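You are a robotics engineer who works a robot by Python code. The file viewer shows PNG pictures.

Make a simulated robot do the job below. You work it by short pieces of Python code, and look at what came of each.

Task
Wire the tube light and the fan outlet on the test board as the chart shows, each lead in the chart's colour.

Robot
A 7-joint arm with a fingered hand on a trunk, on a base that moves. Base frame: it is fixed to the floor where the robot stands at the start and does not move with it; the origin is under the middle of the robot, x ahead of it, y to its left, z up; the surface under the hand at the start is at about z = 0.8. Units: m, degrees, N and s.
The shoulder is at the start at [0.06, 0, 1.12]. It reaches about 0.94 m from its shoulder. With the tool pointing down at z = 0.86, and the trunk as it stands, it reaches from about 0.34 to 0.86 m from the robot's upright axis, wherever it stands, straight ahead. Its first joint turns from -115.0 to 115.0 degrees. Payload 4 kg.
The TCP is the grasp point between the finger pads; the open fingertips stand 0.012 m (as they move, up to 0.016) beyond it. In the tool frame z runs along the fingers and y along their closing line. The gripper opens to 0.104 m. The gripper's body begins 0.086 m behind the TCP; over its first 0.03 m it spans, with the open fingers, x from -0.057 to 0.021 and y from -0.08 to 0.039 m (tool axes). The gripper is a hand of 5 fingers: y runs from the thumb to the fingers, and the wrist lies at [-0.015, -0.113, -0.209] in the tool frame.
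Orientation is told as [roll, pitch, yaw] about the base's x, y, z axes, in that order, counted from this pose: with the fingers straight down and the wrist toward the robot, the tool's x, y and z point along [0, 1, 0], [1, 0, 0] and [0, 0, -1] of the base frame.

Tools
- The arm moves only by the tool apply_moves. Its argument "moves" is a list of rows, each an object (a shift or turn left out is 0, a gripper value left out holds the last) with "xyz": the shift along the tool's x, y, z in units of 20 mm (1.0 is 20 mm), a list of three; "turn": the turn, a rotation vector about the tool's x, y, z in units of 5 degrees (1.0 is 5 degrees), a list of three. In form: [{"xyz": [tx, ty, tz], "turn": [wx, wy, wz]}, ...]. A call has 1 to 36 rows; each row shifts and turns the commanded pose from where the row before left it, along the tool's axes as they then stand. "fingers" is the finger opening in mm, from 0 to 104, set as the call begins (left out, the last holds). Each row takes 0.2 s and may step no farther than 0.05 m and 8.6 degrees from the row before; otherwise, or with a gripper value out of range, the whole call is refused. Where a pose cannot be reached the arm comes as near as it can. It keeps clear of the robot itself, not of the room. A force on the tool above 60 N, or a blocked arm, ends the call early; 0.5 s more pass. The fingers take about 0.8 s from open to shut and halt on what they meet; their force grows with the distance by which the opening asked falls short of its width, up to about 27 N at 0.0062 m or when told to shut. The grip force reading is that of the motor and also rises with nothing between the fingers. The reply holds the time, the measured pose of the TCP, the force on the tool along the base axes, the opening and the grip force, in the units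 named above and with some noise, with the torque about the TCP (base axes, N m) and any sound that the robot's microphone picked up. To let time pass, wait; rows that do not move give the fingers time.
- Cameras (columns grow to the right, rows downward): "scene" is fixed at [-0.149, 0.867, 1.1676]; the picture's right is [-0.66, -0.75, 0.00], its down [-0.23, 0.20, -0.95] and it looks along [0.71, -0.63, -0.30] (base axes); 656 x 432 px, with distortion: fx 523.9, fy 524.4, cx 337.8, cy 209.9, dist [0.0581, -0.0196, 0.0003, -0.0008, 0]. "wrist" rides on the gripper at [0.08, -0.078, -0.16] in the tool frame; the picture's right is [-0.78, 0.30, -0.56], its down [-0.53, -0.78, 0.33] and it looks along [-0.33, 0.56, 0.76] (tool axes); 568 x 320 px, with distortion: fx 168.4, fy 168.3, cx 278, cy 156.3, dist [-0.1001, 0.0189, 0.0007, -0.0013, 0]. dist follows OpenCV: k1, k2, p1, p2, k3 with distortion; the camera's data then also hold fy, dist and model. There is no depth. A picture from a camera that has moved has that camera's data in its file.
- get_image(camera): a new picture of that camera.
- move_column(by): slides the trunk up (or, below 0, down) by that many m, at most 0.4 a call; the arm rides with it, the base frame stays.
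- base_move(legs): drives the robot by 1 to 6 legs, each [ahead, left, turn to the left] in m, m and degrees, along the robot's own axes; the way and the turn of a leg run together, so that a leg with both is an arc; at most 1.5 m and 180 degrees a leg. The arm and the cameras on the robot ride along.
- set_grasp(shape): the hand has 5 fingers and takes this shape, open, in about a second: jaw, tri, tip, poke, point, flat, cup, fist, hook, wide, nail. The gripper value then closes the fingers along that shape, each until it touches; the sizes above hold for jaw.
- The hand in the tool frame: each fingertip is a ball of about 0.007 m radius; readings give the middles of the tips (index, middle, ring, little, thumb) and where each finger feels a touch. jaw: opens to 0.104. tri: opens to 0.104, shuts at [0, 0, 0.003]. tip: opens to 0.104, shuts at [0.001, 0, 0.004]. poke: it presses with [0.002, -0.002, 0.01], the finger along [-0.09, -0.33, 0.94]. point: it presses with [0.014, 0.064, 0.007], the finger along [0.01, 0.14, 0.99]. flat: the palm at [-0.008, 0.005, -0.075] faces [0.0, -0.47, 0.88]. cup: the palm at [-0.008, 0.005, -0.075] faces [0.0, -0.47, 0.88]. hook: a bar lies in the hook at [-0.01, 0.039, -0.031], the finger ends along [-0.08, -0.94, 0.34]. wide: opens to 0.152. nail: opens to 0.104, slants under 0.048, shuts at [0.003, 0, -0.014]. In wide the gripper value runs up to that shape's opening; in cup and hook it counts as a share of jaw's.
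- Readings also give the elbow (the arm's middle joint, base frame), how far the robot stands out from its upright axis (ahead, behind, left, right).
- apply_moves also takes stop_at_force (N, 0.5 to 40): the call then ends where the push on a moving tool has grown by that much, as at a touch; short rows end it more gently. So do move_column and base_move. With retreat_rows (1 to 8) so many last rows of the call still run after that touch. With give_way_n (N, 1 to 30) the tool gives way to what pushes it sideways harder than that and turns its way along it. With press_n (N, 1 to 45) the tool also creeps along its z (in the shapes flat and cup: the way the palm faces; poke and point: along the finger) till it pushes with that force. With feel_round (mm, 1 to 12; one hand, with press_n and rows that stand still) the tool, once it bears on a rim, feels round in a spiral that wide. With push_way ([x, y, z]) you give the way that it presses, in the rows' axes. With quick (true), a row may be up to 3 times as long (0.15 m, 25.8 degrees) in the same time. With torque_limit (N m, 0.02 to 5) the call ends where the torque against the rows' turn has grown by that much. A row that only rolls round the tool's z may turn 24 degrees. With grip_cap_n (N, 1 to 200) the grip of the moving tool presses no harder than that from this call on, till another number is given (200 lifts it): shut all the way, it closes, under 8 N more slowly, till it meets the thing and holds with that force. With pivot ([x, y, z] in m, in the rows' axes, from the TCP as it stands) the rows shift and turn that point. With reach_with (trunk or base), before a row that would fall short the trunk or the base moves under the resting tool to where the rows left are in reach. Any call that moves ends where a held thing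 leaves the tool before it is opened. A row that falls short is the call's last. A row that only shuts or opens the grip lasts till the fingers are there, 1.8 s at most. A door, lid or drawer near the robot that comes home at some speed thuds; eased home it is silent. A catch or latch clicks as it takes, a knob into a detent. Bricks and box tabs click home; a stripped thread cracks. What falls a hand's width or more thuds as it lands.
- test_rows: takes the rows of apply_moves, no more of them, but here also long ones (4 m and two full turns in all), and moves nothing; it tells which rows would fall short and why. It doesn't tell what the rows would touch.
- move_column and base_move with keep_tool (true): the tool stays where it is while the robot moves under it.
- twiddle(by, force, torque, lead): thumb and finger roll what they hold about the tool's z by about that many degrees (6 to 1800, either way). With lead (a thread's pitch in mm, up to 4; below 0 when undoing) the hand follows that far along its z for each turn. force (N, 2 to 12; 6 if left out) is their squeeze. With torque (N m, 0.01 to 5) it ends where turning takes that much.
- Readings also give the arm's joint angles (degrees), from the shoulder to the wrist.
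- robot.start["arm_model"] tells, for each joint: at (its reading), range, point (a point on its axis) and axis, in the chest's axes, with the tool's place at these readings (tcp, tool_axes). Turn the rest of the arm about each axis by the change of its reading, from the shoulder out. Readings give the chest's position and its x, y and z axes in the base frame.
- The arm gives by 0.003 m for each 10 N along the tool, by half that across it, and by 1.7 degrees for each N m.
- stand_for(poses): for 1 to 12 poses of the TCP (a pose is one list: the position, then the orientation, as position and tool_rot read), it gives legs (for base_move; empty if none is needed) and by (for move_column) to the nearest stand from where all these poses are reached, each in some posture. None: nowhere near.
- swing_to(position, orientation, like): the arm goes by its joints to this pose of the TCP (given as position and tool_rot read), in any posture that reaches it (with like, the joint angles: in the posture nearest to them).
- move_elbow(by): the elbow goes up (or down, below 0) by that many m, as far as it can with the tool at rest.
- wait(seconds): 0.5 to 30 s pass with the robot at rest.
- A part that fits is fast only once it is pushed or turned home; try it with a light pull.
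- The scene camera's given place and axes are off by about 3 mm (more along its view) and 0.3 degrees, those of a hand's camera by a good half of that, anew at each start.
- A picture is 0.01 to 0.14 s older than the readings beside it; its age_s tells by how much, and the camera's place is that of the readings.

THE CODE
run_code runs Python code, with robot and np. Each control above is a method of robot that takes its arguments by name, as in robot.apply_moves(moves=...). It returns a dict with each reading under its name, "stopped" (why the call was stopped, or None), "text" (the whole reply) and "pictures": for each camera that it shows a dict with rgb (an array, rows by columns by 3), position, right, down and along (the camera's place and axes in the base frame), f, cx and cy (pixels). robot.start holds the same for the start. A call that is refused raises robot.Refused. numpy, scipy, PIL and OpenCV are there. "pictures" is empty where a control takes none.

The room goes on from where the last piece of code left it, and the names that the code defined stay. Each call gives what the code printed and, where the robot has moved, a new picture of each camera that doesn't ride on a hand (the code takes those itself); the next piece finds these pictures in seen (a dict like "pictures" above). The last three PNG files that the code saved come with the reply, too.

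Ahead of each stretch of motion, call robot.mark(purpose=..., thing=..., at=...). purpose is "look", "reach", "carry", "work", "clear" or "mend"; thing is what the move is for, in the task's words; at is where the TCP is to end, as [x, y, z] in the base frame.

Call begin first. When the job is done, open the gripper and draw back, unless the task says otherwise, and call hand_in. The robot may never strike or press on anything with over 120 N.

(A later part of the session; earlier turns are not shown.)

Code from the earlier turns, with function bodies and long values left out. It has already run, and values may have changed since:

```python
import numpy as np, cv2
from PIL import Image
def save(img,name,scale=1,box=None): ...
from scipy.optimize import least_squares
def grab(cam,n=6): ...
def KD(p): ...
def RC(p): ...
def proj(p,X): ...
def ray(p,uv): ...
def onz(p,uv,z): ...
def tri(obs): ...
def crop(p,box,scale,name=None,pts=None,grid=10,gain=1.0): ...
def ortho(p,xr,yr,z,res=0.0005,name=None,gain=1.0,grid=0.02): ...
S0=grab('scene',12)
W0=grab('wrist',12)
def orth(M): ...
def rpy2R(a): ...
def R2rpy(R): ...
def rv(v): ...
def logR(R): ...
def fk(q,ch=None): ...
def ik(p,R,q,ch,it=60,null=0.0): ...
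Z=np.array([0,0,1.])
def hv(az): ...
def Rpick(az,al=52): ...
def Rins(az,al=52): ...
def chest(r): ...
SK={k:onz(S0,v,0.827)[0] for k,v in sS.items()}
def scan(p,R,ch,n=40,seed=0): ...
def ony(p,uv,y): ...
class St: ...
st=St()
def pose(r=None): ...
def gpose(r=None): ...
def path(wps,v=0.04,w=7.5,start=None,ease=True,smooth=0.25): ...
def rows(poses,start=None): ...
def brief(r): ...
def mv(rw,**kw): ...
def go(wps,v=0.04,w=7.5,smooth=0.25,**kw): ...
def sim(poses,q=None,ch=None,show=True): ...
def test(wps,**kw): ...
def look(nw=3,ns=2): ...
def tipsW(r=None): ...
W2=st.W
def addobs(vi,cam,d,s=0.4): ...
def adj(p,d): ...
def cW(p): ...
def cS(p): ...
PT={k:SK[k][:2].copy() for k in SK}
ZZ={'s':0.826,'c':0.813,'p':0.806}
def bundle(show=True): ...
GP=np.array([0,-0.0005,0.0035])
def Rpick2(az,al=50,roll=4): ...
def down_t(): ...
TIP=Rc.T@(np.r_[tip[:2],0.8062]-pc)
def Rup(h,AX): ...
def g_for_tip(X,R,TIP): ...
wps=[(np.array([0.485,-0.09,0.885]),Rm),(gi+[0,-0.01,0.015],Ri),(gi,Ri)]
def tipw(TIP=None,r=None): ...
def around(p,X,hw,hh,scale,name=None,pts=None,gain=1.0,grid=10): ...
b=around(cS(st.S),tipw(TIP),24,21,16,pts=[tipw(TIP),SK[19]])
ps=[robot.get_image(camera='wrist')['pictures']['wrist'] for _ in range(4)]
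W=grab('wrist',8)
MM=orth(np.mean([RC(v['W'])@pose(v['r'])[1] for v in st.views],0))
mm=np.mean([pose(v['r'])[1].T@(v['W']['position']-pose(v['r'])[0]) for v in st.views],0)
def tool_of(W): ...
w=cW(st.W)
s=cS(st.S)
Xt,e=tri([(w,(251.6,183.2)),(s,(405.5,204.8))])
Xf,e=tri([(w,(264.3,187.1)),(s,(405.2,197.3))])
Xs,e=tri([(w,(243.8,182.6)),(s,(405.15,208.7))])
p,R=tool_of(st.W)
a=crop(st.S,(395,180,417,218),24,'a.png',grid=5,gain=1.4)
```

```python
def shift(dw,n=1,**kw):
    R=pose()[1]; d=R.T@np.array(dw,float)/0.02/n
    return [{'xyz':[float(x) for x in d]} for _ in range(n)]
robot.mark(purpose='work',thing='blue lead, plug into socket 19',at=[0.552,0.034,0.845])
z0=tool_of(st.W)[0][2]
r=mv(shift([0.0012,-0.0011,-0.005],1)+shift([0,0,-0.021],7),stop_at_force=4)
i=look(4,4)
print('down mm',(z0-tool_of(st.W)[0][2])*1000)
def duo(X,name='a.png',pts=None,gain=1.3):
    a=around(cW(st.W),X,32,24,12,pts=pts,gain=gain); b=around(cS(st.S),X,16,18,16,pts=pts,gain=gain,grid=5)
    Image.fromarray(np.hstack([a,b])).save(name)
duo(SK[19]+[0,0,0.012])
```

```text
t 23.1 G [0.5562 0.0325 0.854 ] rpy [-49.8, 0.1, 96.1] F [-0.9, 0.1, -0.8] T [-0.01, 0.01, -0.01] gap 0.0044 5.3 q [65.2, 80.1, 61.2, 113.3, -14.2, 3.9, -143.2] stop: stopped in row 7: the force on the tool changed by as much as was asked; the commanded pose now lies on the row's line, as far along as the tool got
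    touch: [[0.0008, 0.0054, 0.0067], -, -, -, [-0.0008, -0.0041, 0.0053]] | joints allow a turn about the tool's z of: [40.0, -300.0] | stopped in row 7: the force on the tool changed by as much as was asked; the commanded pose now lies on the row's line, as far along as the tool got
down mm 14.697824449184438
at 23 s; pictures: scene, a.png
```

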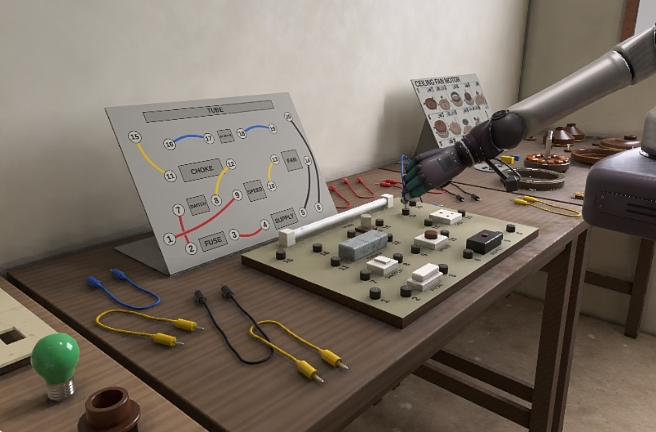

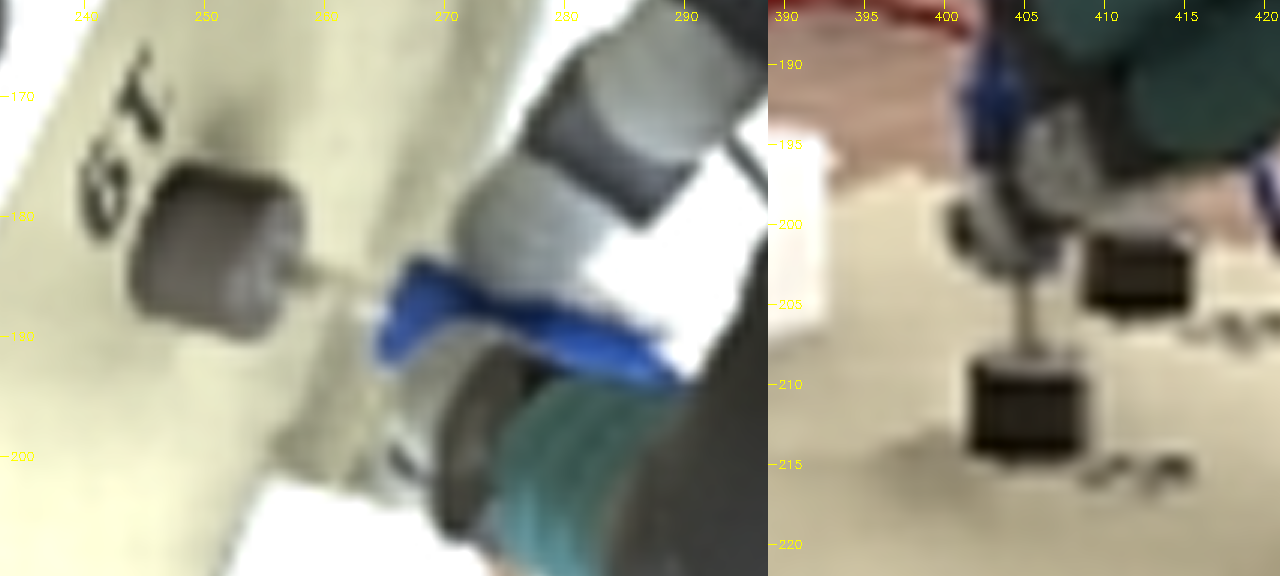

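```python
print(st.r['fingertips'])
W=grab('wrist',10); S=grab('scene',10)
a=crop(W,(238,170,296,202),20,gain=1.5,grid=5); b=crop(S,(397,184,413,216),20,gain=1.6,grid=5)
Image.fromarray(np.hstack([a,b])).save('a.png')
print(tool_of(W)[0], proj(cW(W),[SK[19],SK[19]+[0,0,0.016],SK[19]+[0,0,0.041]]),proj(cS(S),[SK[19],SK[19]+[0,0,0.016],SK[19]+[0,0,0.041]]))
```

```text
[[0.0007, 0.0093, 0.0038], [-0.0082, -0.0035, -0.0552], [-0.0256, -0.0045, -0.0638], [-0.0369, -0.0056, -0.0688], [0.0, -0.0089, 0.0025]]
[0.5537 0.0329 0.8544] [[256.0335 183.5518]
 [268.5544 186.6702]
 [289.1274 191.7154]] [[405.0444 208.9503]
 [405.3282 201.8349]
 [405.7793 190.5938]]
at 23 s; pictures: a.png
```

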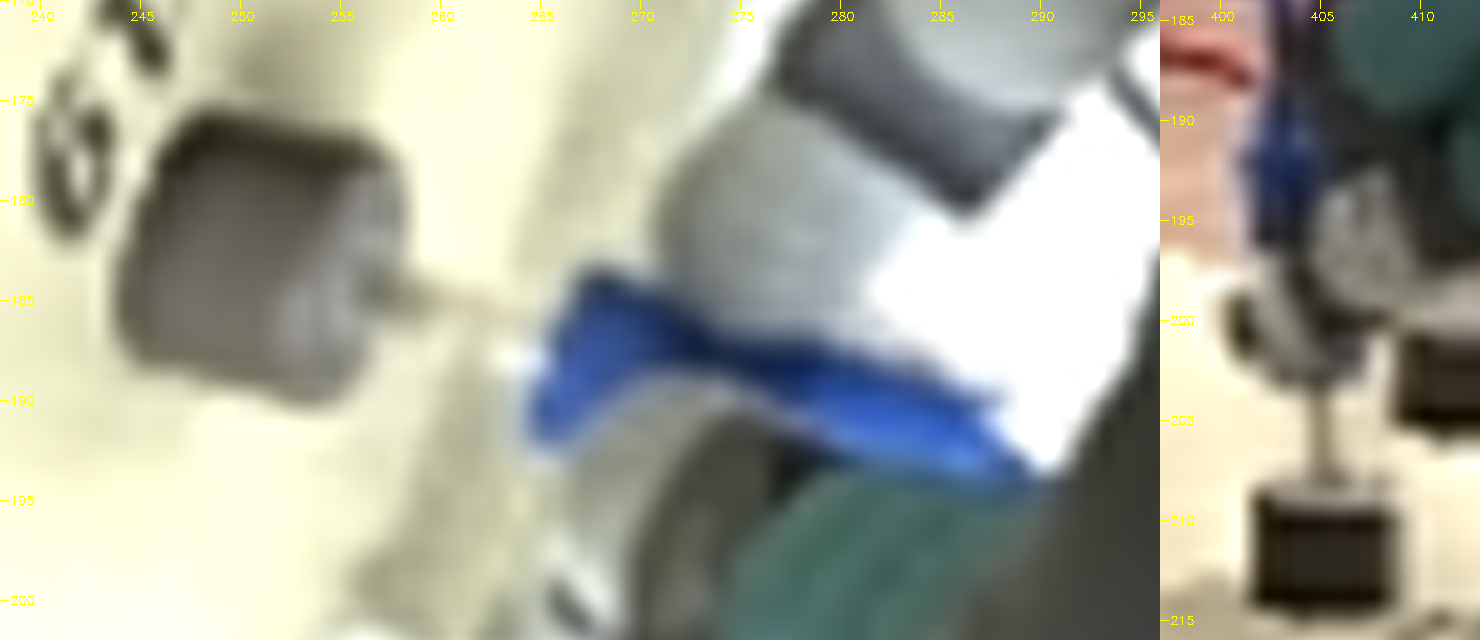

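```python
def about(X,rvec,dw=(0,0,0),n=3):
    g,R=gpose(); out=[]
    for i in range(1,n+1):
        Q=rv(np.array(rvec)*i/n); out.append((X+Q@(g-X)+np.array(dw)*i/n,Q@R))
    return rows(out)
r=mv(about(SK[19]-[0,0,0.001],[0.06,-0.105,0],[0,0,-0.0005],3))
def duo2(k,name='a.png',n=6,gain=1.5,show=True):
    look(n,n); w=cW(st.W); s=cS(st.S); X=SK[k]
    L=[X+[0,0,h] for h in (0,0.016,0.041)]
    a=around(w,X+[0,0,0.016],28,16,16,pts=L,gain=gain,grid=5); b=around(s,X+[0,0,0.018],12,16,16,pts=L,gain=gain,grid=5)
    Image.fromarray(np.hstack([a,b])).save(name); p,R=tool_of(st.W); print('G(cam)',p+R@GP,R2rpy(R),'tips',st.r['fingertips'][0],st.r['fingertips'][4])
duo2(19)
```

```text
t 24.2 G [0.5542 0.0309 0.854 ] rpy [-56.4, -2.7, 96.1] F [-0.2, 0.6, 0.4] T [-0.02, 0.0, 0.02] gap 0.0033 2.5 q [71.5, 90.0, 63.7, 114.2, -19.8, 3.8, -149.3] stop: None
    touch: [[-0.0001, 0.0036, 0.0068], -, -, -, [-0.0018, -0.0036, 0.0061]] | joints allow a turn about the tool's z of: [30.0, -180.0]
G(cam) [0.5538 0.0309 0.8525] [-56.4293  -2.734   96.126 ] tips [0.0008, 0.009, 0.0048] [0.0, -0.0089, 0.0025]
at 25 s; pictures: scene, a.png
```

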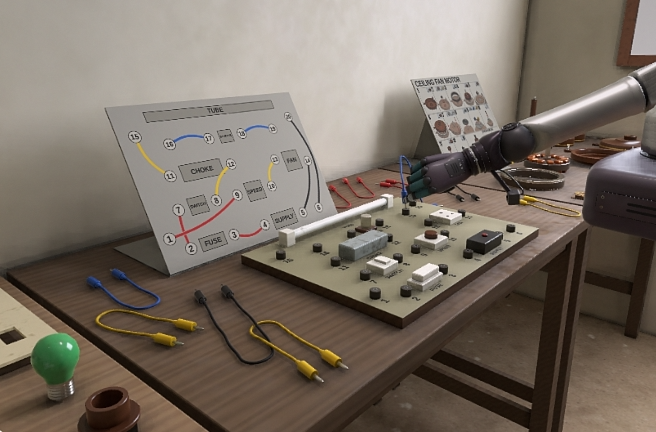

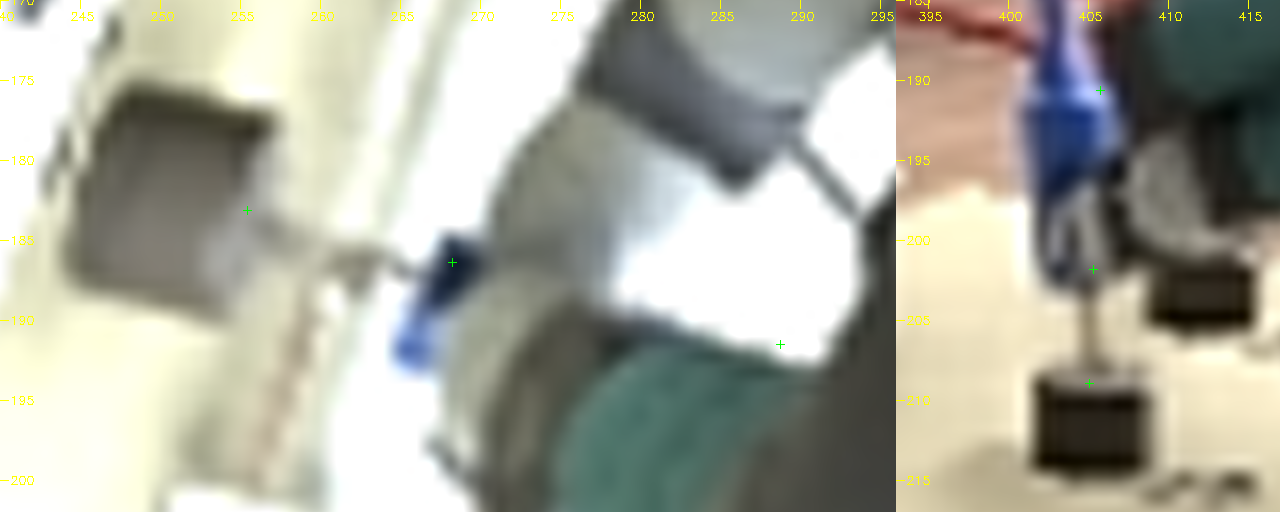

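```python
r=robot.wait(seconds=0.5); st.r=r; brief(r); print(r['fingertips'])
W=grab('wrist',8); S=grab('scene',8)
a=crop(W,(238,168,300,206),16,gain=1.1,grid=5); b=crop(S,(392,178,424,216),16,gain=1.4,grid=5)
Image.fromarray(np.hstack([a,b])).save('a.png')
crop(W,(100,100,400,320),4,'b.png',grid=50)
```

```text
t 25.0 G [0.5541 0.0308 0.8539] rpy [-56.4, -2.8, 96.1] F [-0.1, 0.5, -0.8] T [-0.01, 0.01, -0.03] gap 0.0037 3.4 q [71.5, 90.0, 63.7, 114.2, -19.8, 3.8, -149.3] stop: None
    mean force: [-0.76, 0.2, 0.22] | touch: [[0.0, 0.0021, 0.0051], -, -, -, -]
[[0.0012, 0.0056, 0.003], [-0.0078, -0.0032, -0.0539], [-0.0248, -0.0054, -0.0618], [-0.0368, -0.0063, -0.0669], [0.0, -0.0073, 0.0023]]
at 25 s; pictures: scene, a.png, b.png
```

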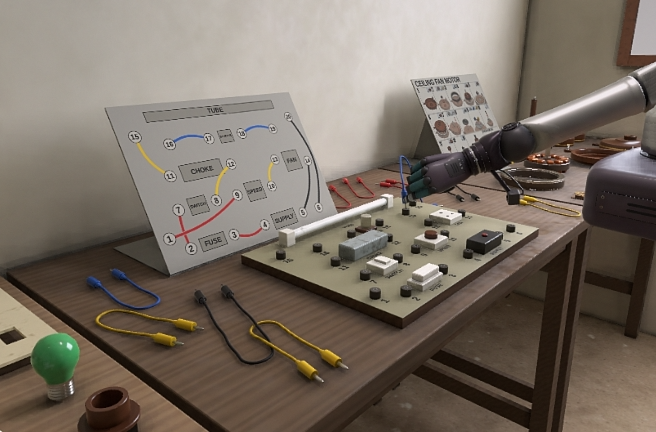

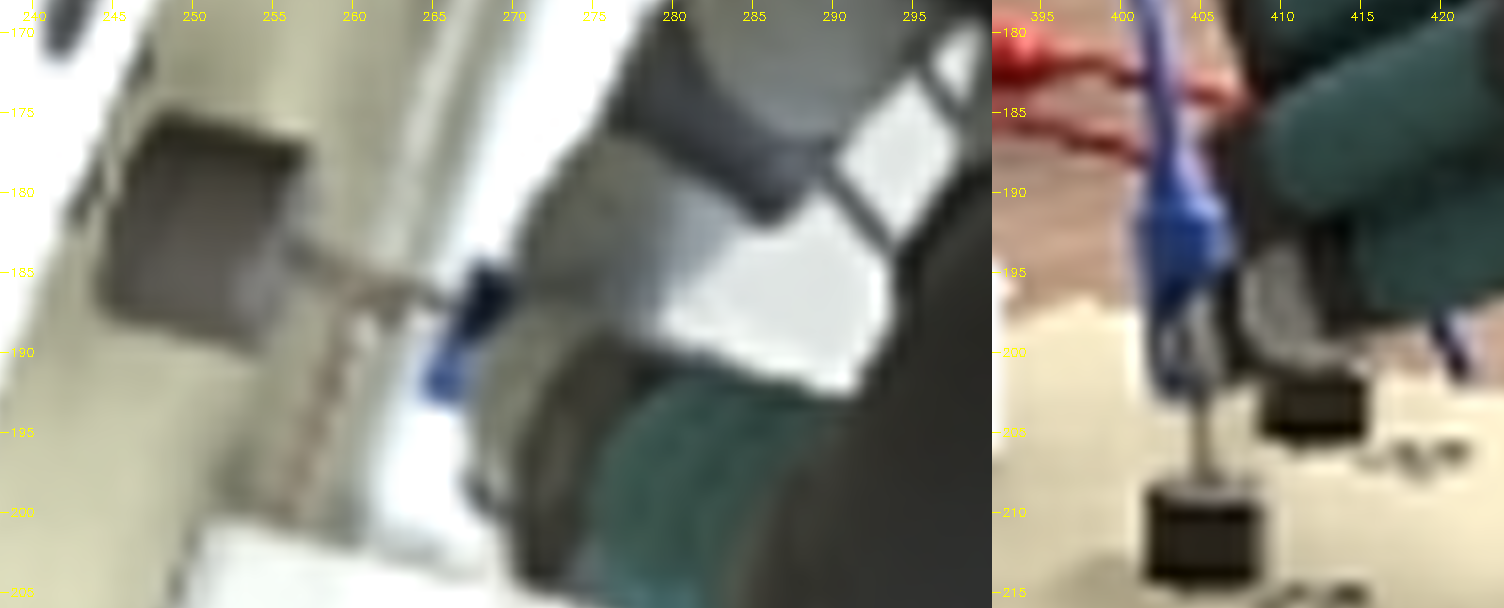

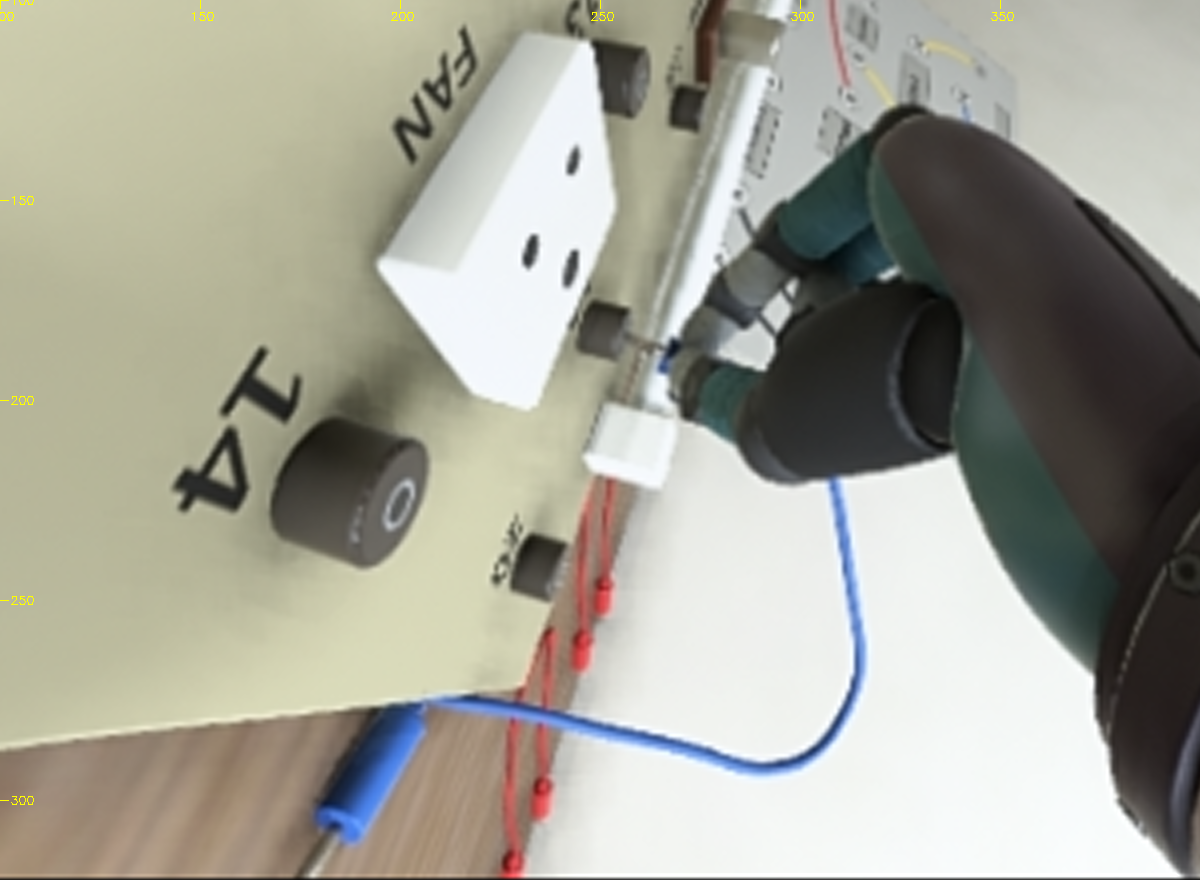

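```python
def sync():
    """offset between the pose told by the hand camera and the last reading"""
    W=robot.get_image(camera='wrist')['pictures']['wrist']; p,R=tool_of(W); return p+R@GP,R
robot.mark(purpose='mend',thing='blue lead, plug in socket 19',at=[0.559,0.035,0.857])
Ri=Rins(186,50)
ps=path([(np.array([0.5618,0.035,0.8555]),Ri)],v=0.004,w=3,start=sync())
r=mv([{'xyz':[0,0,0]}]+rows(ps,start=sync()),fingers=22)
duo2(19,gain=1.2)
```

```text
t 27.4 G [0.5615 0.0346 0.8562] rpy [-49.7, 0.3, 95.9] F [-0.2, -0.4, 0.4] T [-0.02, 0.0, 0.0] gap 0.0219 0.1 q [64.2, 79.6, 61.4, 112.5, -14.4, 4.0, -142.1] stop: None
    joints allow a turn about the tool's z of: [40.0, -300.0]
G(cam) [0.5612 0.0338 0.8543] [-49.751    0.2503  95.9814] tips [-0.0002, 0.0176, 0.0046] [-0.0002, -0.0187, 0.0029]
at 28 s; pictures: scene, a.png
```

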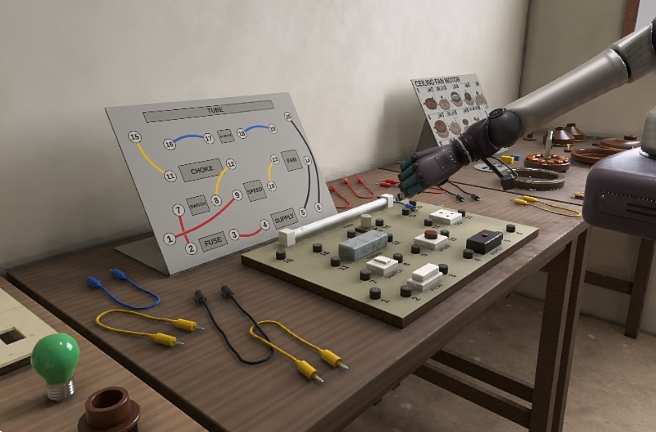

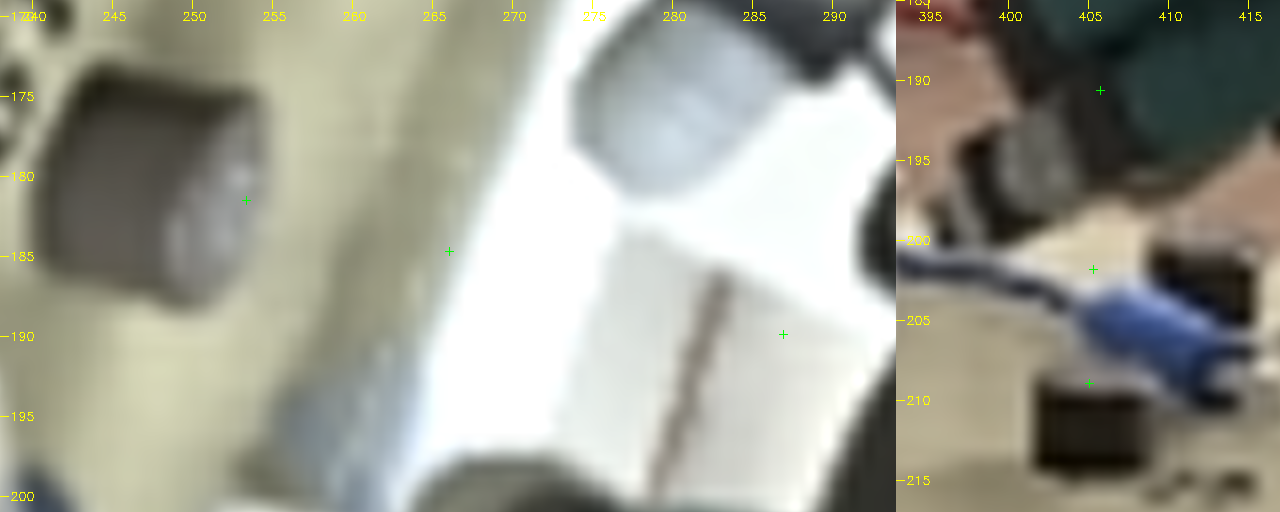

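```python
crop(st.S,(340,150,480,235),10,'a.png')
crop(st.W,(130,120,370,320),5,'b.png',grid=20)
```

```text
at 28 s; pictures: a.png, b.png
```

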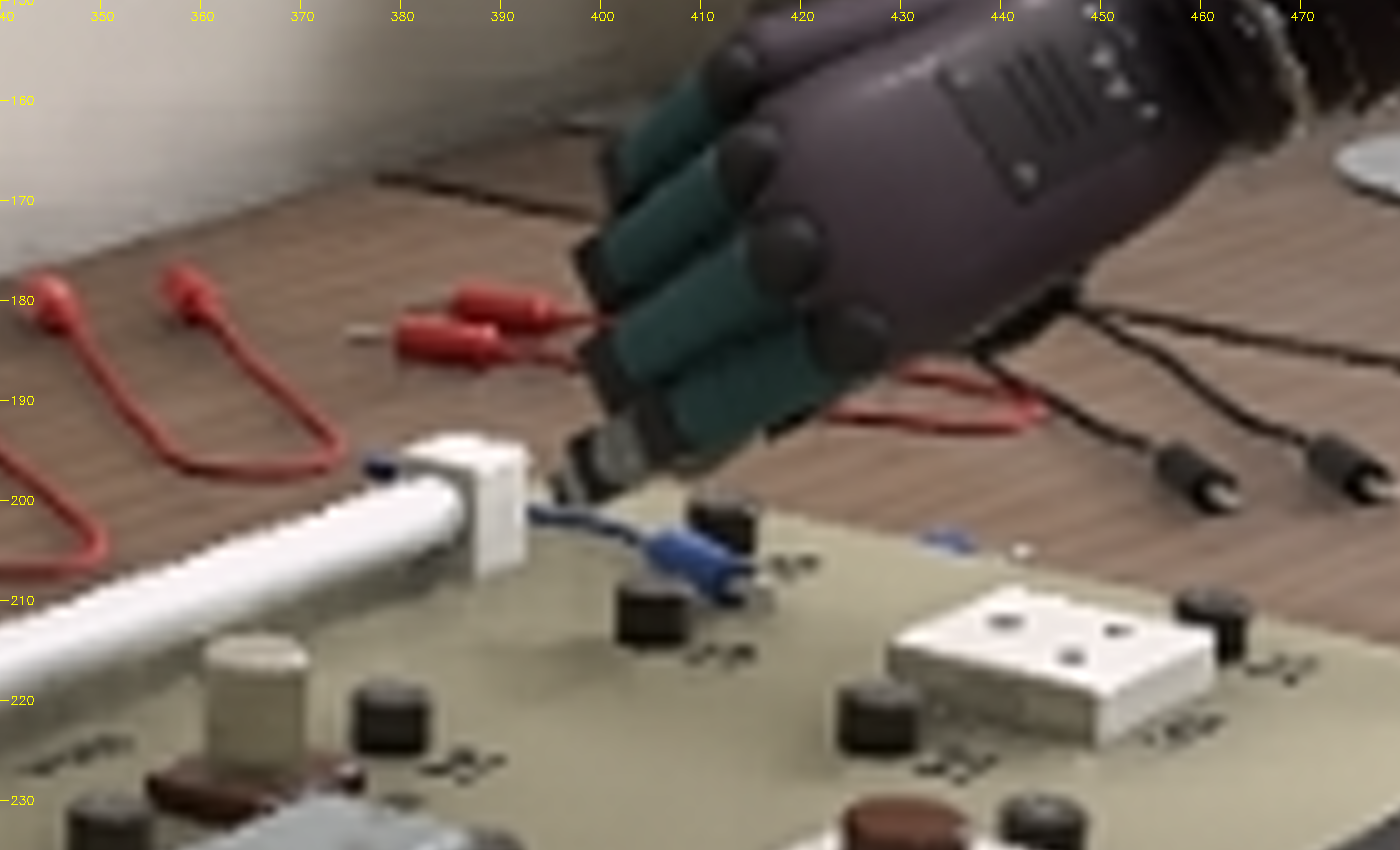

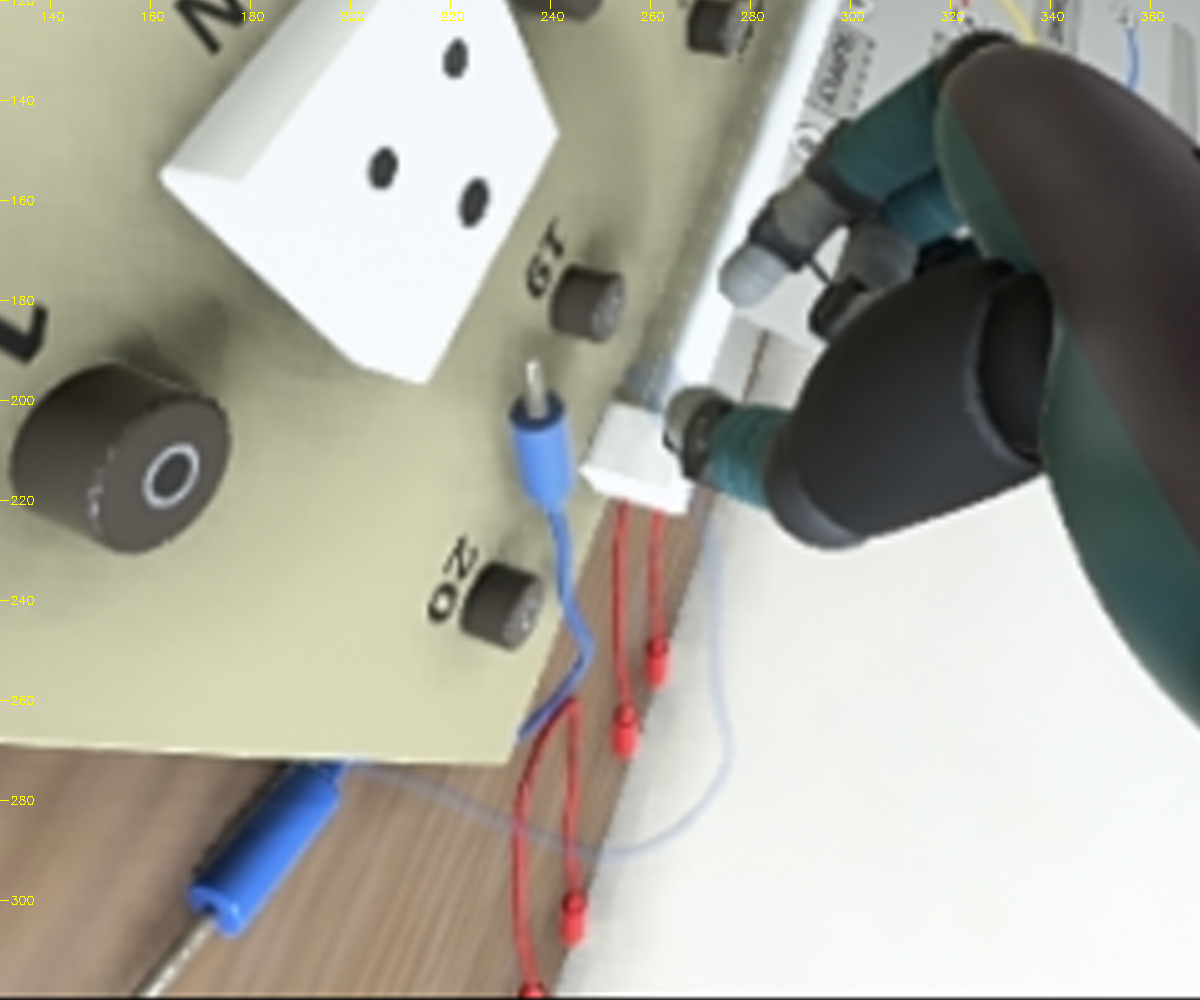

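```python
look(4,4); w=cW(st.W); s=cS(st.S)
print('A',onz(w,[(236.5,192),(237.3,202.5),(239,217.5)],0.822), onz(s,[(416.5,210),(412.5,208),(406.5,205.5)],0.822))
print('B',onz(w,[(173,301),(193,277.5)],0.806), onz(s,[(442.5,205.2)],0.806))
U=np.r_[PT['cBR']-PT['cFR'],0]; U/=np.linalg.norm(U); V=np.cross(Z,U); O=np.r_[PT['cFR'],0]
print(U,[ (k,np.round([(SK[k]-O)@U,(SK[k]-O)@V],4)) for k in SK])
# tops of the parts, from the first scene picture
s0=cS(S0); w2=cW(W2); w0=cW(W0)
def bf(X): return np.round([(X-O)@U,(X-O)@V,X[2]-0.816],4)
for nm,obs in [('fan FR',[(s0,(461,215.5)),(w0,(126,120.5))]),('fan BL',[(s0,(429,215.2)),(w0,(117.6,94.3))]),('speed FR',[(s0,(447.2,237.6)),(w2,(288,101))]),('speed BR',[(w2,(307,102.6)),(w0,(48.5,85.5))]),('supply FR',[(s0,(502,232.8)),(w2,(248,106.5))]),('choke BR',[(s0,(374.5,229.6)),(w2,(339.3,77))]),('starter',[(s0,(365.6,215.4)),(w2,(360.8,87.6))]),('knob',[(s0,(430.5,232)),(w2,(299.7,88.3))]),('holder',[(s0,(386.5,194.6)),(w2,(403,145.5))])]:
    X,e=tri(obs); print(nm,bf(X),e)
ortho(s0,(0.24,0.68),(-0.12,0.44),0.816,0.0005,'a.png',grid=0.05)
```

```text
A [[ 0.5438  0.01    0.822 ]
 [ 0.5574  0.0049  0.822 ]
 [ 0.5805 -0.0026  0.822 ]] [[ 0.5482  0.0072  0.822 ]
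 [ 0.5637  0.0024  0.822 ]
 [ 0.585  -0.0021  0.822 ]]
B [[ 0.5669 -0.0928  0.806 ]
 [ 0.5798 -0.0725  0.806 ]] [[ 0.5645 -0.107   0.806 ]]
[0.9915 0.1303 0.    ] [(1, array([0.0662, 0.4547])), (2, array([0.0359, 0.4201])), (3, array([0.0354, 0.3154])), (4, array([0.0357, 0.2293])), (5, array([0.0353, 0.111 ])), (6, array([0.0352, 0.0561])), (7, array([0.1159, 0.4146])), (8, array([0.1157, 0.3247])), (9, array([0.1157, 0.2697])), (10, array([0.1152, 0.1705])), (11, array([0.1863, 0.4037])), (12, array([0.1848, 0.2557])), (13, array([0.1752, 0.1306])), (14, array([0.155 , 0.0301])), (15, array([0.2758, 0.4442])), (16, array([0.2509, 0.3789])), (17, array([0.2494, 0.2853])), (18, array([0.25  , 0.1953])), (19, array([0.2504, 0.1001])), (20, array([0.2745, 0.035 ]))]
fan FR [0.1409 0.0544 0.0089] [array([0.29, 0.19]), array([ 0.06, -0.29])]
fan BL [0.1897 0.1038 0.0125] [array([-0.41, -0.33]), array([-0.07,  0.45])]
speed FR [0.096  0.1893 0.0087] [array([0.84, 0.27]), array([ 0.66, -0.22])]
speed BR [0.139  0.2018 0.0039] [array([ 1.16, -1.26]), array([1., 2.])]
supply FR [0.0186 0.1356 0.0223] [array([-0.66,  0.02]), array([-0.53,  0.03])]
choke BR [0.1998 0.2805 0.0272] [array([-0.98, -0.9 ]), array([-0.87,  0.65])]
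starter [0.2503 0.2384 0.0312] [array([0.27, 0.29]), array([ 0.31, -0.23])]
knob [0.1154 0.2203 0.0241] [array([0.01, 0.  ]), array([ 0.01, -0.  ])]
holder [0.313  0.0811 0.0281] [array([0.23, 0.25]), array([ 0.46, -0.24])]
at 28 s; pictures: a.png
```

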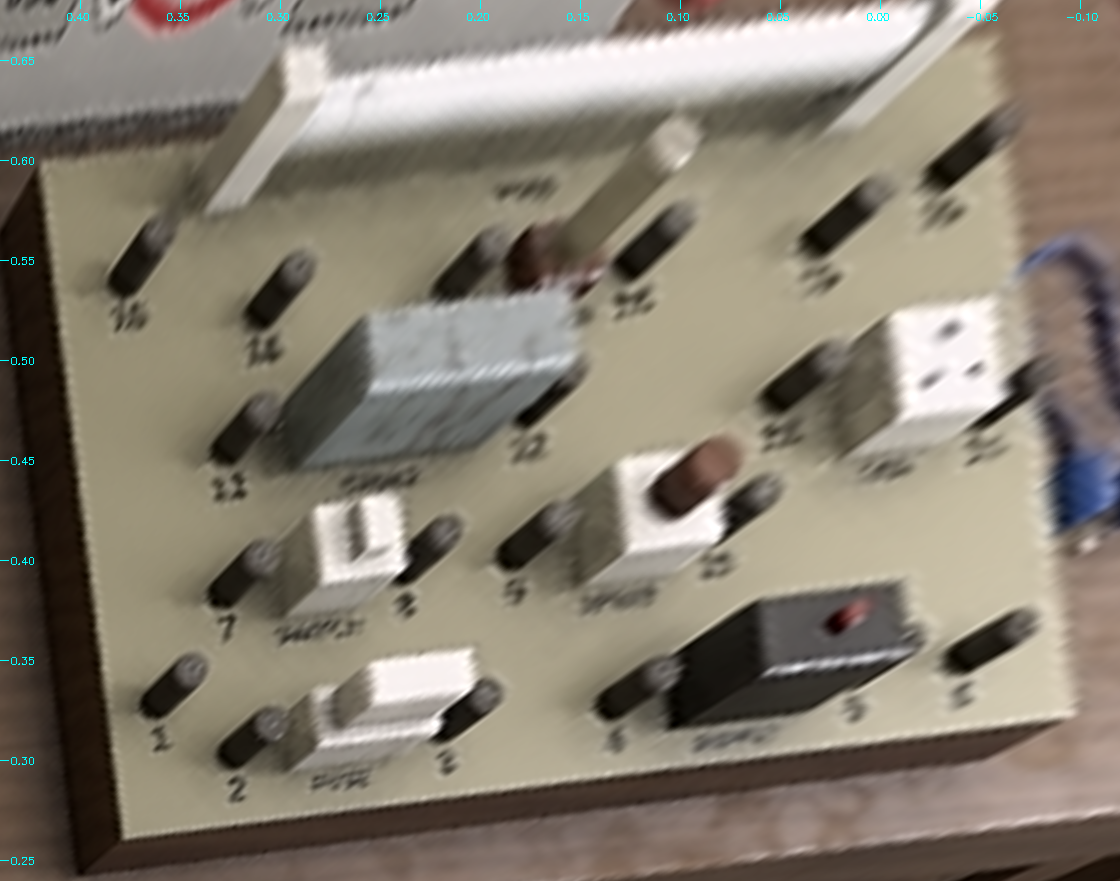

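```python
print(tri([(w,(237.3,202.5)),(s,(412.3,207.8))]),tri([(w,(239,217.5)),(s,(406,205))]))
gA=np.array([0.570,0.001,0.822]); azA=164
robot.mark(purpose='mend',thing='blue lead, fallen plug',at=[0.57,0.001,0.83])
Rn=Rpick(azA,90)
go([(np.array([0.558,0.025,0.885]),Rins(183,40)),(gA+[-0.005,0,0.06],Rn)],v=0.03)
r=robot.set_grasp(shape='nail'); st.r=r; print(r['fingertips'])
r=mv([{'xyz':[0,0,0]}],fingers=22); print(r['fingertips'])
look(4,6)
a=around(cS(st.S),gpose()[0]+[0,0,0.02],32,28,14,pts=tipsW(),gain=1.5); b=around(cW(st.W),gpose()[0],44,39,10,pts=tipsW(),gain=1.2)
h=min(a.shape[0],b.shape[0]); Image.fromarray(np.hstack([a[:h],b[:h]])).save('a.png')
```

```text
(array([0.5607, 0.0059, 0.8223]), [array([1.31, 0.66]), array([0.21, 0.7 ])]) (array([ 0.5854, -0.0014,  0.8217]), [array([1.16, 0.59]), array([0.16, 0.67])])
t 30.6 G [0.5642 0.0018 0.8823] rpy [0.0, -0.2, 73.9] F [0.1, 0.7, 0.1] T [-0.01, 0.01, 0.0] gap 0.022 0.1 q [39.4, 55.8, 39.3, 89.1, 8.5, 41.6, -95.2] stop: None
    joints allow a turn about the tool's z of: [360.0, -130.0]
    err mm [-0.8353  0.8314  0.2983] deg [ 0.1922 -0.0553 -0.1   ]
[[-0.0006, 0.0584, 0.0023], [-0.0094, -0.0034, -0.0467], [-0.0253, -0.0062, -0.057], [-0.036, -0.0077, -0.0614], [0.0003, -0.0582, 0.0013]]
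t 33.8 G [0.5642 0.0016 0.8822] rpy [-0.1, -0.2, 73.9] F [0.2, 0.4, 0.7] T [0.03, 0.02, 0.04] gap 0.0223 0.1 q [39.4, 55.8, 39.3, 89.1, 8.4, 41.5, -95.2] stop: None
    mean force: [-0.26, 0.01, 0.23] | joints allow a turn about the tool's z of: [360.0, -130.0]
[[0.0035, 0.0173, -0.0133], [-0.0071, -0.0045, -0.0469], [-0.0248, -0.0071, -0.0556], [-0.036, -0.0077, -0.0614], [0.0014, -0.0192, -0.0156]]
at 34 s; pictures: scene, a.png
```

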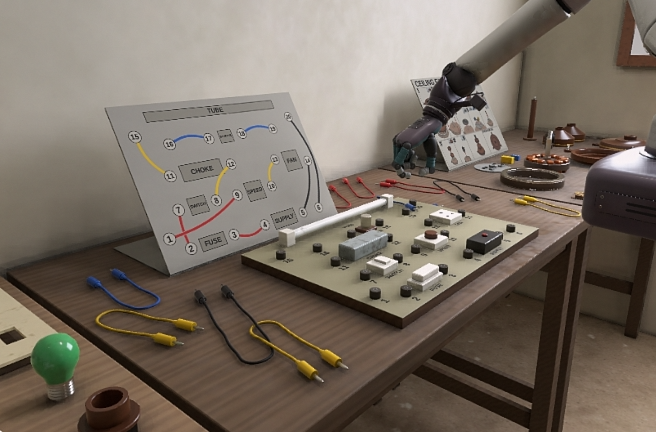

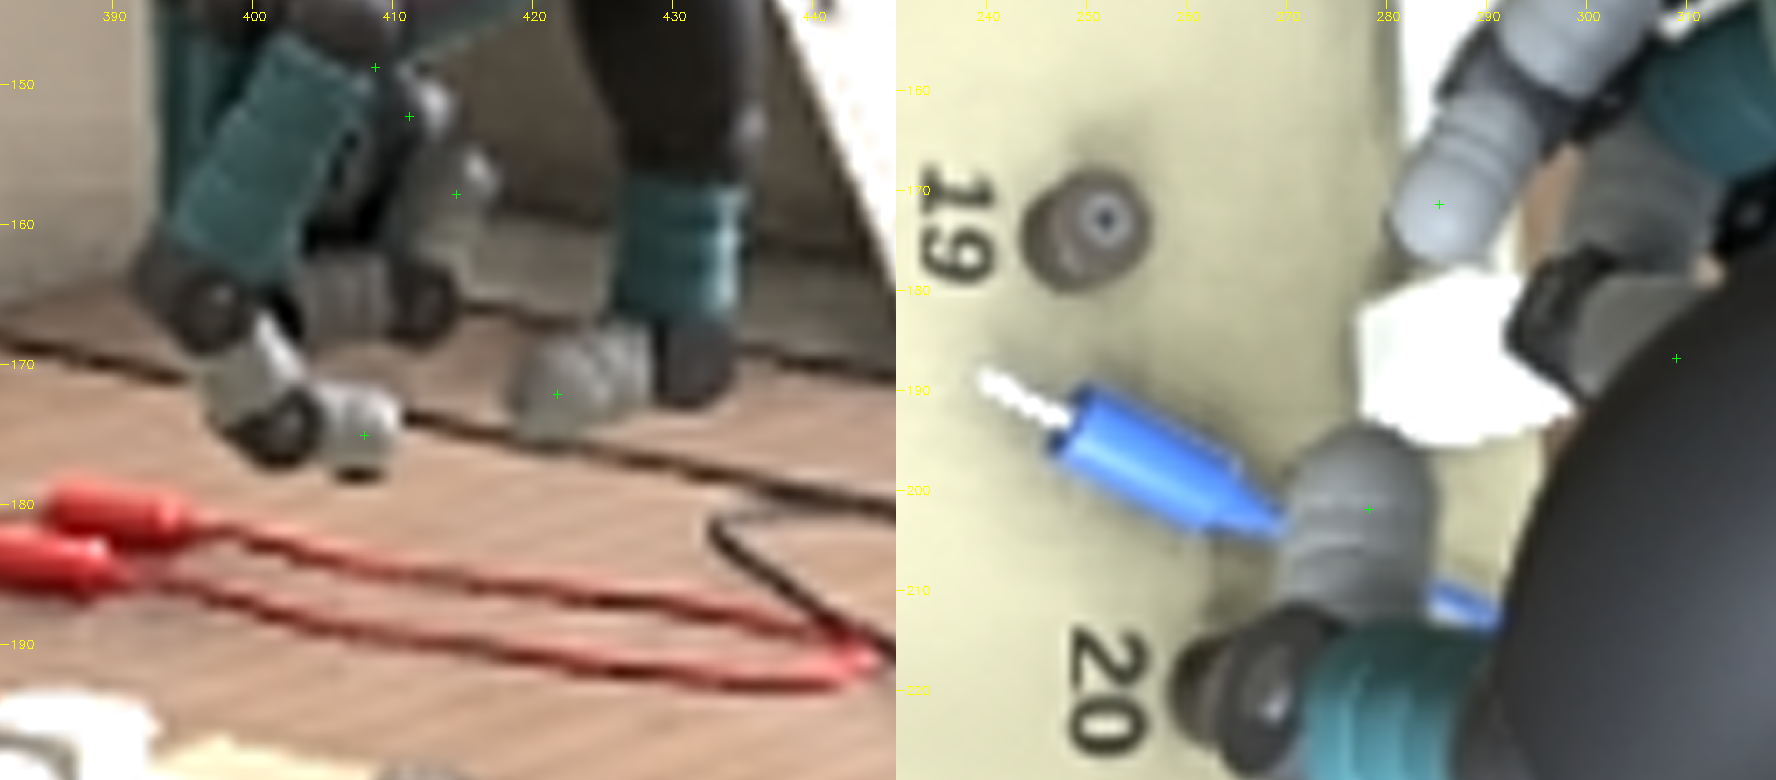

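```python
w=cW(st.W); PA=onz(w,[(239,188),(248.2,193.2),(263.3,200.5)],0.822); print(PA, onz(w,[(251.8,172.8)],0.828),SK[19])
GRID={1:(65,455),2:(35,420),3:(35,315),4:(35,230),5:(35,110),6:(35,55),7:(115,415),8:(115,325),9:(115,270),10:(115,170),11:(185,405),12:(185,255),13:(175,130),14:(155,30),15:(275,445),16:(250,380),17:(250,285),18:(250,195),19:(250,100),20:(275,35)}
def fitboard():
    global O,U,V
    ks=[k for k in GRID if k not in (2,11,17)]
    def f(x): 
        u=hv(x[2]); v=np.cross(Z,u); return np.concatenate([(np.r_[x[:2],0]+u*GRID[k][0]/1e3+v*GRID[k][1]/1e3)[:2]-PT[k] for k in ks])
    s=least_squares(f,[0.322,-0.097,7.5]); O=np.r_[s.x[:2],0]; U=hv(s.x[2]); V=np.cross(Z,U); print('board',s.x,'rms mm',np.sqrt(np.mean(s.fun**2))*1000)
    for k in GRID: SK[k]=O+U*GRID[k][0]/1e3+V*GRID[k][1]/1e3+Z*ZZ['s']
fitboard()
BOX={'board':(0,.34,0,.48,-.016,0),'fan':(.14,.19,.055,.105,0,.013),'speed':(.092,.138,.195,.245,0,.013),'knob':(.103,.127,.208,.232,0,.025),'supply':(.016,.054,.134,.206,0,.025),'fuse':(.02,.05,.335,.40,0,.024),'switch':(.095,.135,.349,.391,0,.019),'choke':(.167,.203,.279,.381,0,.028),'starter':(.238,.262,.222,.258,0,.032),'tube':(.302,.326,.069,.411,0,.029)}
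st.plugged={}
def dbox(Q,b):
    lo=np.array(b[0::2]); hi=np.array(b[1::2]); d=np.maximum(lo-Q,Q-hi); return np.linalg.norm(np.maximum(d,0),axis=1)+np.minimum(d.max(1),0)
def dcyl(Q,c,rad,h):
    a=np.hypot(Q[:,0]-c[0],Q[:,1]-c[1])-rad; b=Q[:,2]-h; return np.hypot(np.maximum(a,0),np.maximum(b,0))+np.minimum(np.maximum(a,b),0)
def chain(pts,rs,n=4):
    return [(np.array(a)+(np.array(b)-np.array(a))*t,ra+(rb-ra)*t) for a,b,ra,rb in zip(pts[:-1],pts[1:],rs[:-1],rs[1:]) for t in np.linspace(0,1,n)]
def handmodel(gap=0.022):
    y=gap/2+0.007
    H={'tips':[((0,y,0.004),0.0075),((0,-y,0.003),0.008)],
       'index':chain([(0.002,y+0.009,-0.009),(0.006,y*0.5+0.028,-0.033),(0.012,0.03,-0.078)],[.0075,.0085,.011]),
       'thumb':chain([(0,-y-0.010,-0.015),(0.003,-y*0.5-0.024,-0.047),(0.005,-0.025,-0.10)],[.009,.011,.018]),
       'curl':chain([(-.009,-.003,-.047),(-.009,.011,-.026),(-.009,.037,-.028),(-.008,.033,-.082)],[.007,.0075,.008,.011])+chain([(-.025,-.007,-.055),(-.025,.006,-.032),(-.026,.031,-.032),(-.028,.028,-.082)],[.007,.0075,.008,.011])+chain([(-.037,-.007,-.061),(-.039,.005,-.041),(-.041,.025,-.043),(-.047,.018,-.082)],[.007,.007,.0075,.011]),
       'palm':chain([(.008,.02,-.088),(.003,-.035,-.118)],[.015,.02])+chain([(-.042,.015,-.088),(-.035,-.035,-.118)],[.015,.02]),
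       'wrist':chain([(-.015,-.055,-.135),(-.015,-.113,-.209)],[.036,.05]),
       'cam':[((.085,-.086,-.171),.022)]+chain([(.08,-.09,-.175),(.02,-.085,-.17)],[.008,.008])}
    return {k:(np.array([a for a,_ in v],float),np.array([b for _,b in v])) for k,v in H.items()}
CHN=np.array([-0.83,-0.109,0.548]); CHN/=np.linalg.norm(CHN)
def dworld(X,skip=()):
    Q=np.stack([(X-O)@U,(X-O)@V,X[:,2]-0.816],1); D={}
    for k,b in BOX.items(): D[k]=dbox(Q,b)
    D['table']=dbox(Q,(-0.035,0.6,-1.5,2,-0.06,-0.016)); D['wall']=0.60-Q[:,0]
    for k,c in GRID.items():
        D['s%d'%k]=dcyl(Q,np.array(c)/1e3,0.008,0.012)
        if k in st.plugged: D['p%d'%k]=dcyl(Q,np.array(c)/1e3,0.006,0.05)
    # chart: a slanted plate
    a=np.array([0.6325,0.5405,0.8]); e1=np.array([0.1025,-0.9947,0]); e2=CHE; n=np.cross(e1,e2)
    C=np.stack([(X-a)@e1,(X-a)@e2,(X-a)@n],1); D['chart']=dbox(C,(0,0.425,0,CHL,-0.002,0.002))
    return {k:v for k,v in D.items() if k not in skip}
s0=cS(S0); a=onz(s0,(169.5,275.6),0.8)[0]; b=onz(cW(W0),(139.8,47),0.8)[0]; print(a,b)
e1=(b-a)/np.linalg.norm(b-a); v=ray(s0,(105,107.5))[0]; t=((a-s0['position'])@e1)/(v@e1); top=s0['position']+t*v; print('top',top)
CHL=np.linalg.norm(top-a); CHE=(top-a)/CHL; print(CHL,CHE)
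def clear(g,R,gap=0.022,skip=(),n=4,show=True):
    p=np.array(g)-R@GP; out=[]
    for k,(c,rad) in handmodel(gap).items():
        for o,d in dworld(p+c@R.T,skip).items():
            if k=='tips' and o in ('table','board'): continue
            out.append((round(float((d-rad).min()*1000),1),k,o))
    out.sort()
    if show: print(out[:n])
    return out
dA=PA[0]-PA[2]; azA=np.degrees(np.arctan2(dA[1],dA[0])); gA=PA[0]-hv(azA)*0.030; print(azA,gA)
for al in (90,80,72): clear(np.r_[gA[:2],0.8255],Rpick2(azA,al,2))
for az_ in (90,110,130): clear(SK[19]+[0,0,0.006],Rpick(az_,50),0.012,skip=('s19',))
for h in (90,130,180): clear(SK[19]+[0,0,0.014],Rins(h,50),0.012,skip=('s19',))
```

```text
[[0.5428 0.0109 0.822 ]
 [0.5576 0.0066 0.822 ]
 [0.5829 0.0007 0.822 ]] [[0.5561 0.0356 0.828 ]] [0.5571 0.035  0.8281]
board [ 0.3217 -0.0965  7.3501] rms mm 0.44844276679496026
[0.6316 0.5367 0.8   ] [0.6821 0.1249 0.8   ]
top [0.7771 0.5545 1.0629]
0.3009620168880677 [0.4832 0.0592 0.8735]
165.67844045102152 [0.5719 0.0035 0.822 ]
[(7.6, 'curl', 'tube'), (7.8, 'index', 's19'), (8.2, 'tips', 's19'), (10.0, 'tips', 's20')]
[(1.8, 'curl', 'tube'), (8.1, 'tips', 's19'), (9.7, 'index', 's19'), (9.9, 'tips', 's20')]
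[(-2.9, 'curl', 'tube'), (8.0, 'tips', 's19'), (9.8, 'tips', 's20'), (10.7, 'thumb', 's20')]
[(7.9, 'curl', 's20'), (11.8, 'curl', 'tube'), (19.0, 'index', 'tube'), (19.9, 'curl', 'board')]
[(4.1, 'curl', 'tube'), (8.2, 'curl', 's20'), (15.2, 'index', 'tube'), (19.9, 'curl', 'board')]
[(-5.6, 'curl', 'tube'), (13.5, 'curl', 's20'), (14.7, 'index', 'tube'), (19.9, 'curl', 'board')]
[(12.3, 'index', 'tube'), (19.3, 'curl', 'tube'), (23.2, 'cam', 'choke'), (25.1, 'index', 'board')]
[(25.1, 'index', 'board'), (29.0, 'thumb', 'board'), (30.8, 'curl', 'tube'), (31.3, 'thumb', 'fan')]
[(25.1, 'index', 'board'), (29.0, 'thumb', 'board'), (34.5, 'thumb', 'fan'), (40.5, 'index', 's13')]
at 34 s; pictures: none, as the robot has not moved
```

```python
r=robot.set_grasp(shape='tip'); st.r=r
Rp=Rpick2(azA,84,2)
go([(np.r_[gA[:2],0.858],Rp)],v=0.012,fingers=22)
go([(np.r_[gA[:2],0.8275],Rp)],v=0.012)
r=mv([{'xyz':[0,0,0]}]*3,press_n=3,push_way=down_t()); print(r['fingertips'])
r=mv([{'xyz':[0,0,0]}]*2,fingers=0,grip_cap_n=5,press_n=3,push_way=down_t())
print(r['fingertips'],tipsW()[[0,4]])
i=look(3,0); st.grasp=i
g0,Rg=gpose()
go([(g0+[0,0,0.025],Rg)],v=0.008); print(st.r['fingertips'])
look(3,4)
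a=crop(st.views[i]['W'],(240,165,305,210),11); b=crop(st.W,(240,165,305,210),11); Image.fromarray(np.hstack([a,b])).save('a.png')
around(cS(st.S),gpose()[0],40,25,16,'b.png',pts=tipsW()[[0,4]],gain=1.4)
```

```text
t 36.5 G [0.5728 0.0033 0.8575] rpy [6.4, 1.9, 75.6] F [0.7, 0.1, 0.1] T [0.02, -0.02, -0.01] gap 0.0295 4.0 q [33.7, 61.0, 35.3, 80.4, 6.4, 49.3, -91.2] stop: None
    joints allow a turn about the tool's z of: [260.0, -120.0]
    err mm [ 0.8791 -0.2185 -0.4597] deg [ 0.196   0.3625 -0.0921]
t 37.9 G [0.573  0.0038 0.8285] rpy [6.0, 2.2, 75.7] F [-0.1, -0.5, 0.2] T [0.01, 0.0, 0.01] gap 0.0222 0.0 q [33.3, 64.2, 34.6, 80.1, 5.6, 46.4, -92.5] stop: None
    joints allow a turn about the tool's z of: [260.0, -120.0]
    err mm [1.099  0.2569 1.0409] deg [-0.1938  0.0494  0.0216]
t 38.7 G [0.5718 0.0039 0.8278] rpy [6.0, 2.1, 75.5] F [0.9, -0.1, 2.9] T [0.07, 0.02, 0.0] gap 0.0224 0.0 q [33.4, 64.4, 34.6, 80.0, 5.6, 46.3, -92.7] stop: None
    mean force: [0.29, 0.2, 0.9] | touch: [[0.003, 0.0193, 0.012], -, -, -, -] | joints allow a turn about the tool's z of: [260.0, -120.0]
[[0.0003, 0.0173, 0.004], [-0.0089, -0.0036, -0.0467], [-0.0252, -0.0068, -0.0563], [-0.0375, -0.0082, -0.0621], [-0.0004, -0.0185, 0.0018]]
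t 40.4 G [0.5722 0.0039 0.8282] rpy [6.1, 2.1, 75.6] F [-0.4, 0.5, 2.9] T [0.04, 0.05, 0.02] gap 0.0053 4.8 q [33.3, 64.4, 34.6, 79.8, 5.6, 46.5, -92.6] stop: None
    mean force: [0.42, 0.82, 3.08] | touch: [[0.0017, 0.0083, 0.0073], -, -, -, [-0.0001, -0.0054, 0.0048]] | joints allow a turn about the tool's z of: [260.0, -120.0]
[[0.001, 0.0115, 0.0036], [-0.0088, -0.0035, -0.0522], [-0.0249, -0.0068, -0.0602], [-0.0356, -0.0074, -0.0666], [-0.0004, -0.0099, 0.0028]] [[ 0.5742  0.0158  0.8278]
 [ 0.5703 -0.0053  0.8292]]
t 41.8 G [0.5707 0.0031 0.8499] rpy [6.0, 2.1, 75.5] F [0.2, -0.1, -0.5] T [-0.01, 0.02, 0.0] gap 0.0038 5.1 q [33.7, 61.6, 35.2, 80.9, 6.0, 47.8, -91.5] stop: None
    touch: [[-0.0004, 0.0072, 0.0044], -, -, -, [-0.0003, -0.0044, 0.0056]] | joints allow a turn about the tool's z of: [260.0, -120.0]
    err mm [-1.495  -0.8006 -3.3006] deg [-0.0249 -0.0968 -0.0963]
[[0.0007, 0.0122, 0.0047], [-0.009, -0.0029, -0.0565], [-0.0253, -0.0053, -0.0639], [-0.0368, -0.0063, -0.0687], [-0.0004, -0.0099, 0.0028]]
at 42 s; pictures: scene, a.png, b.png
```

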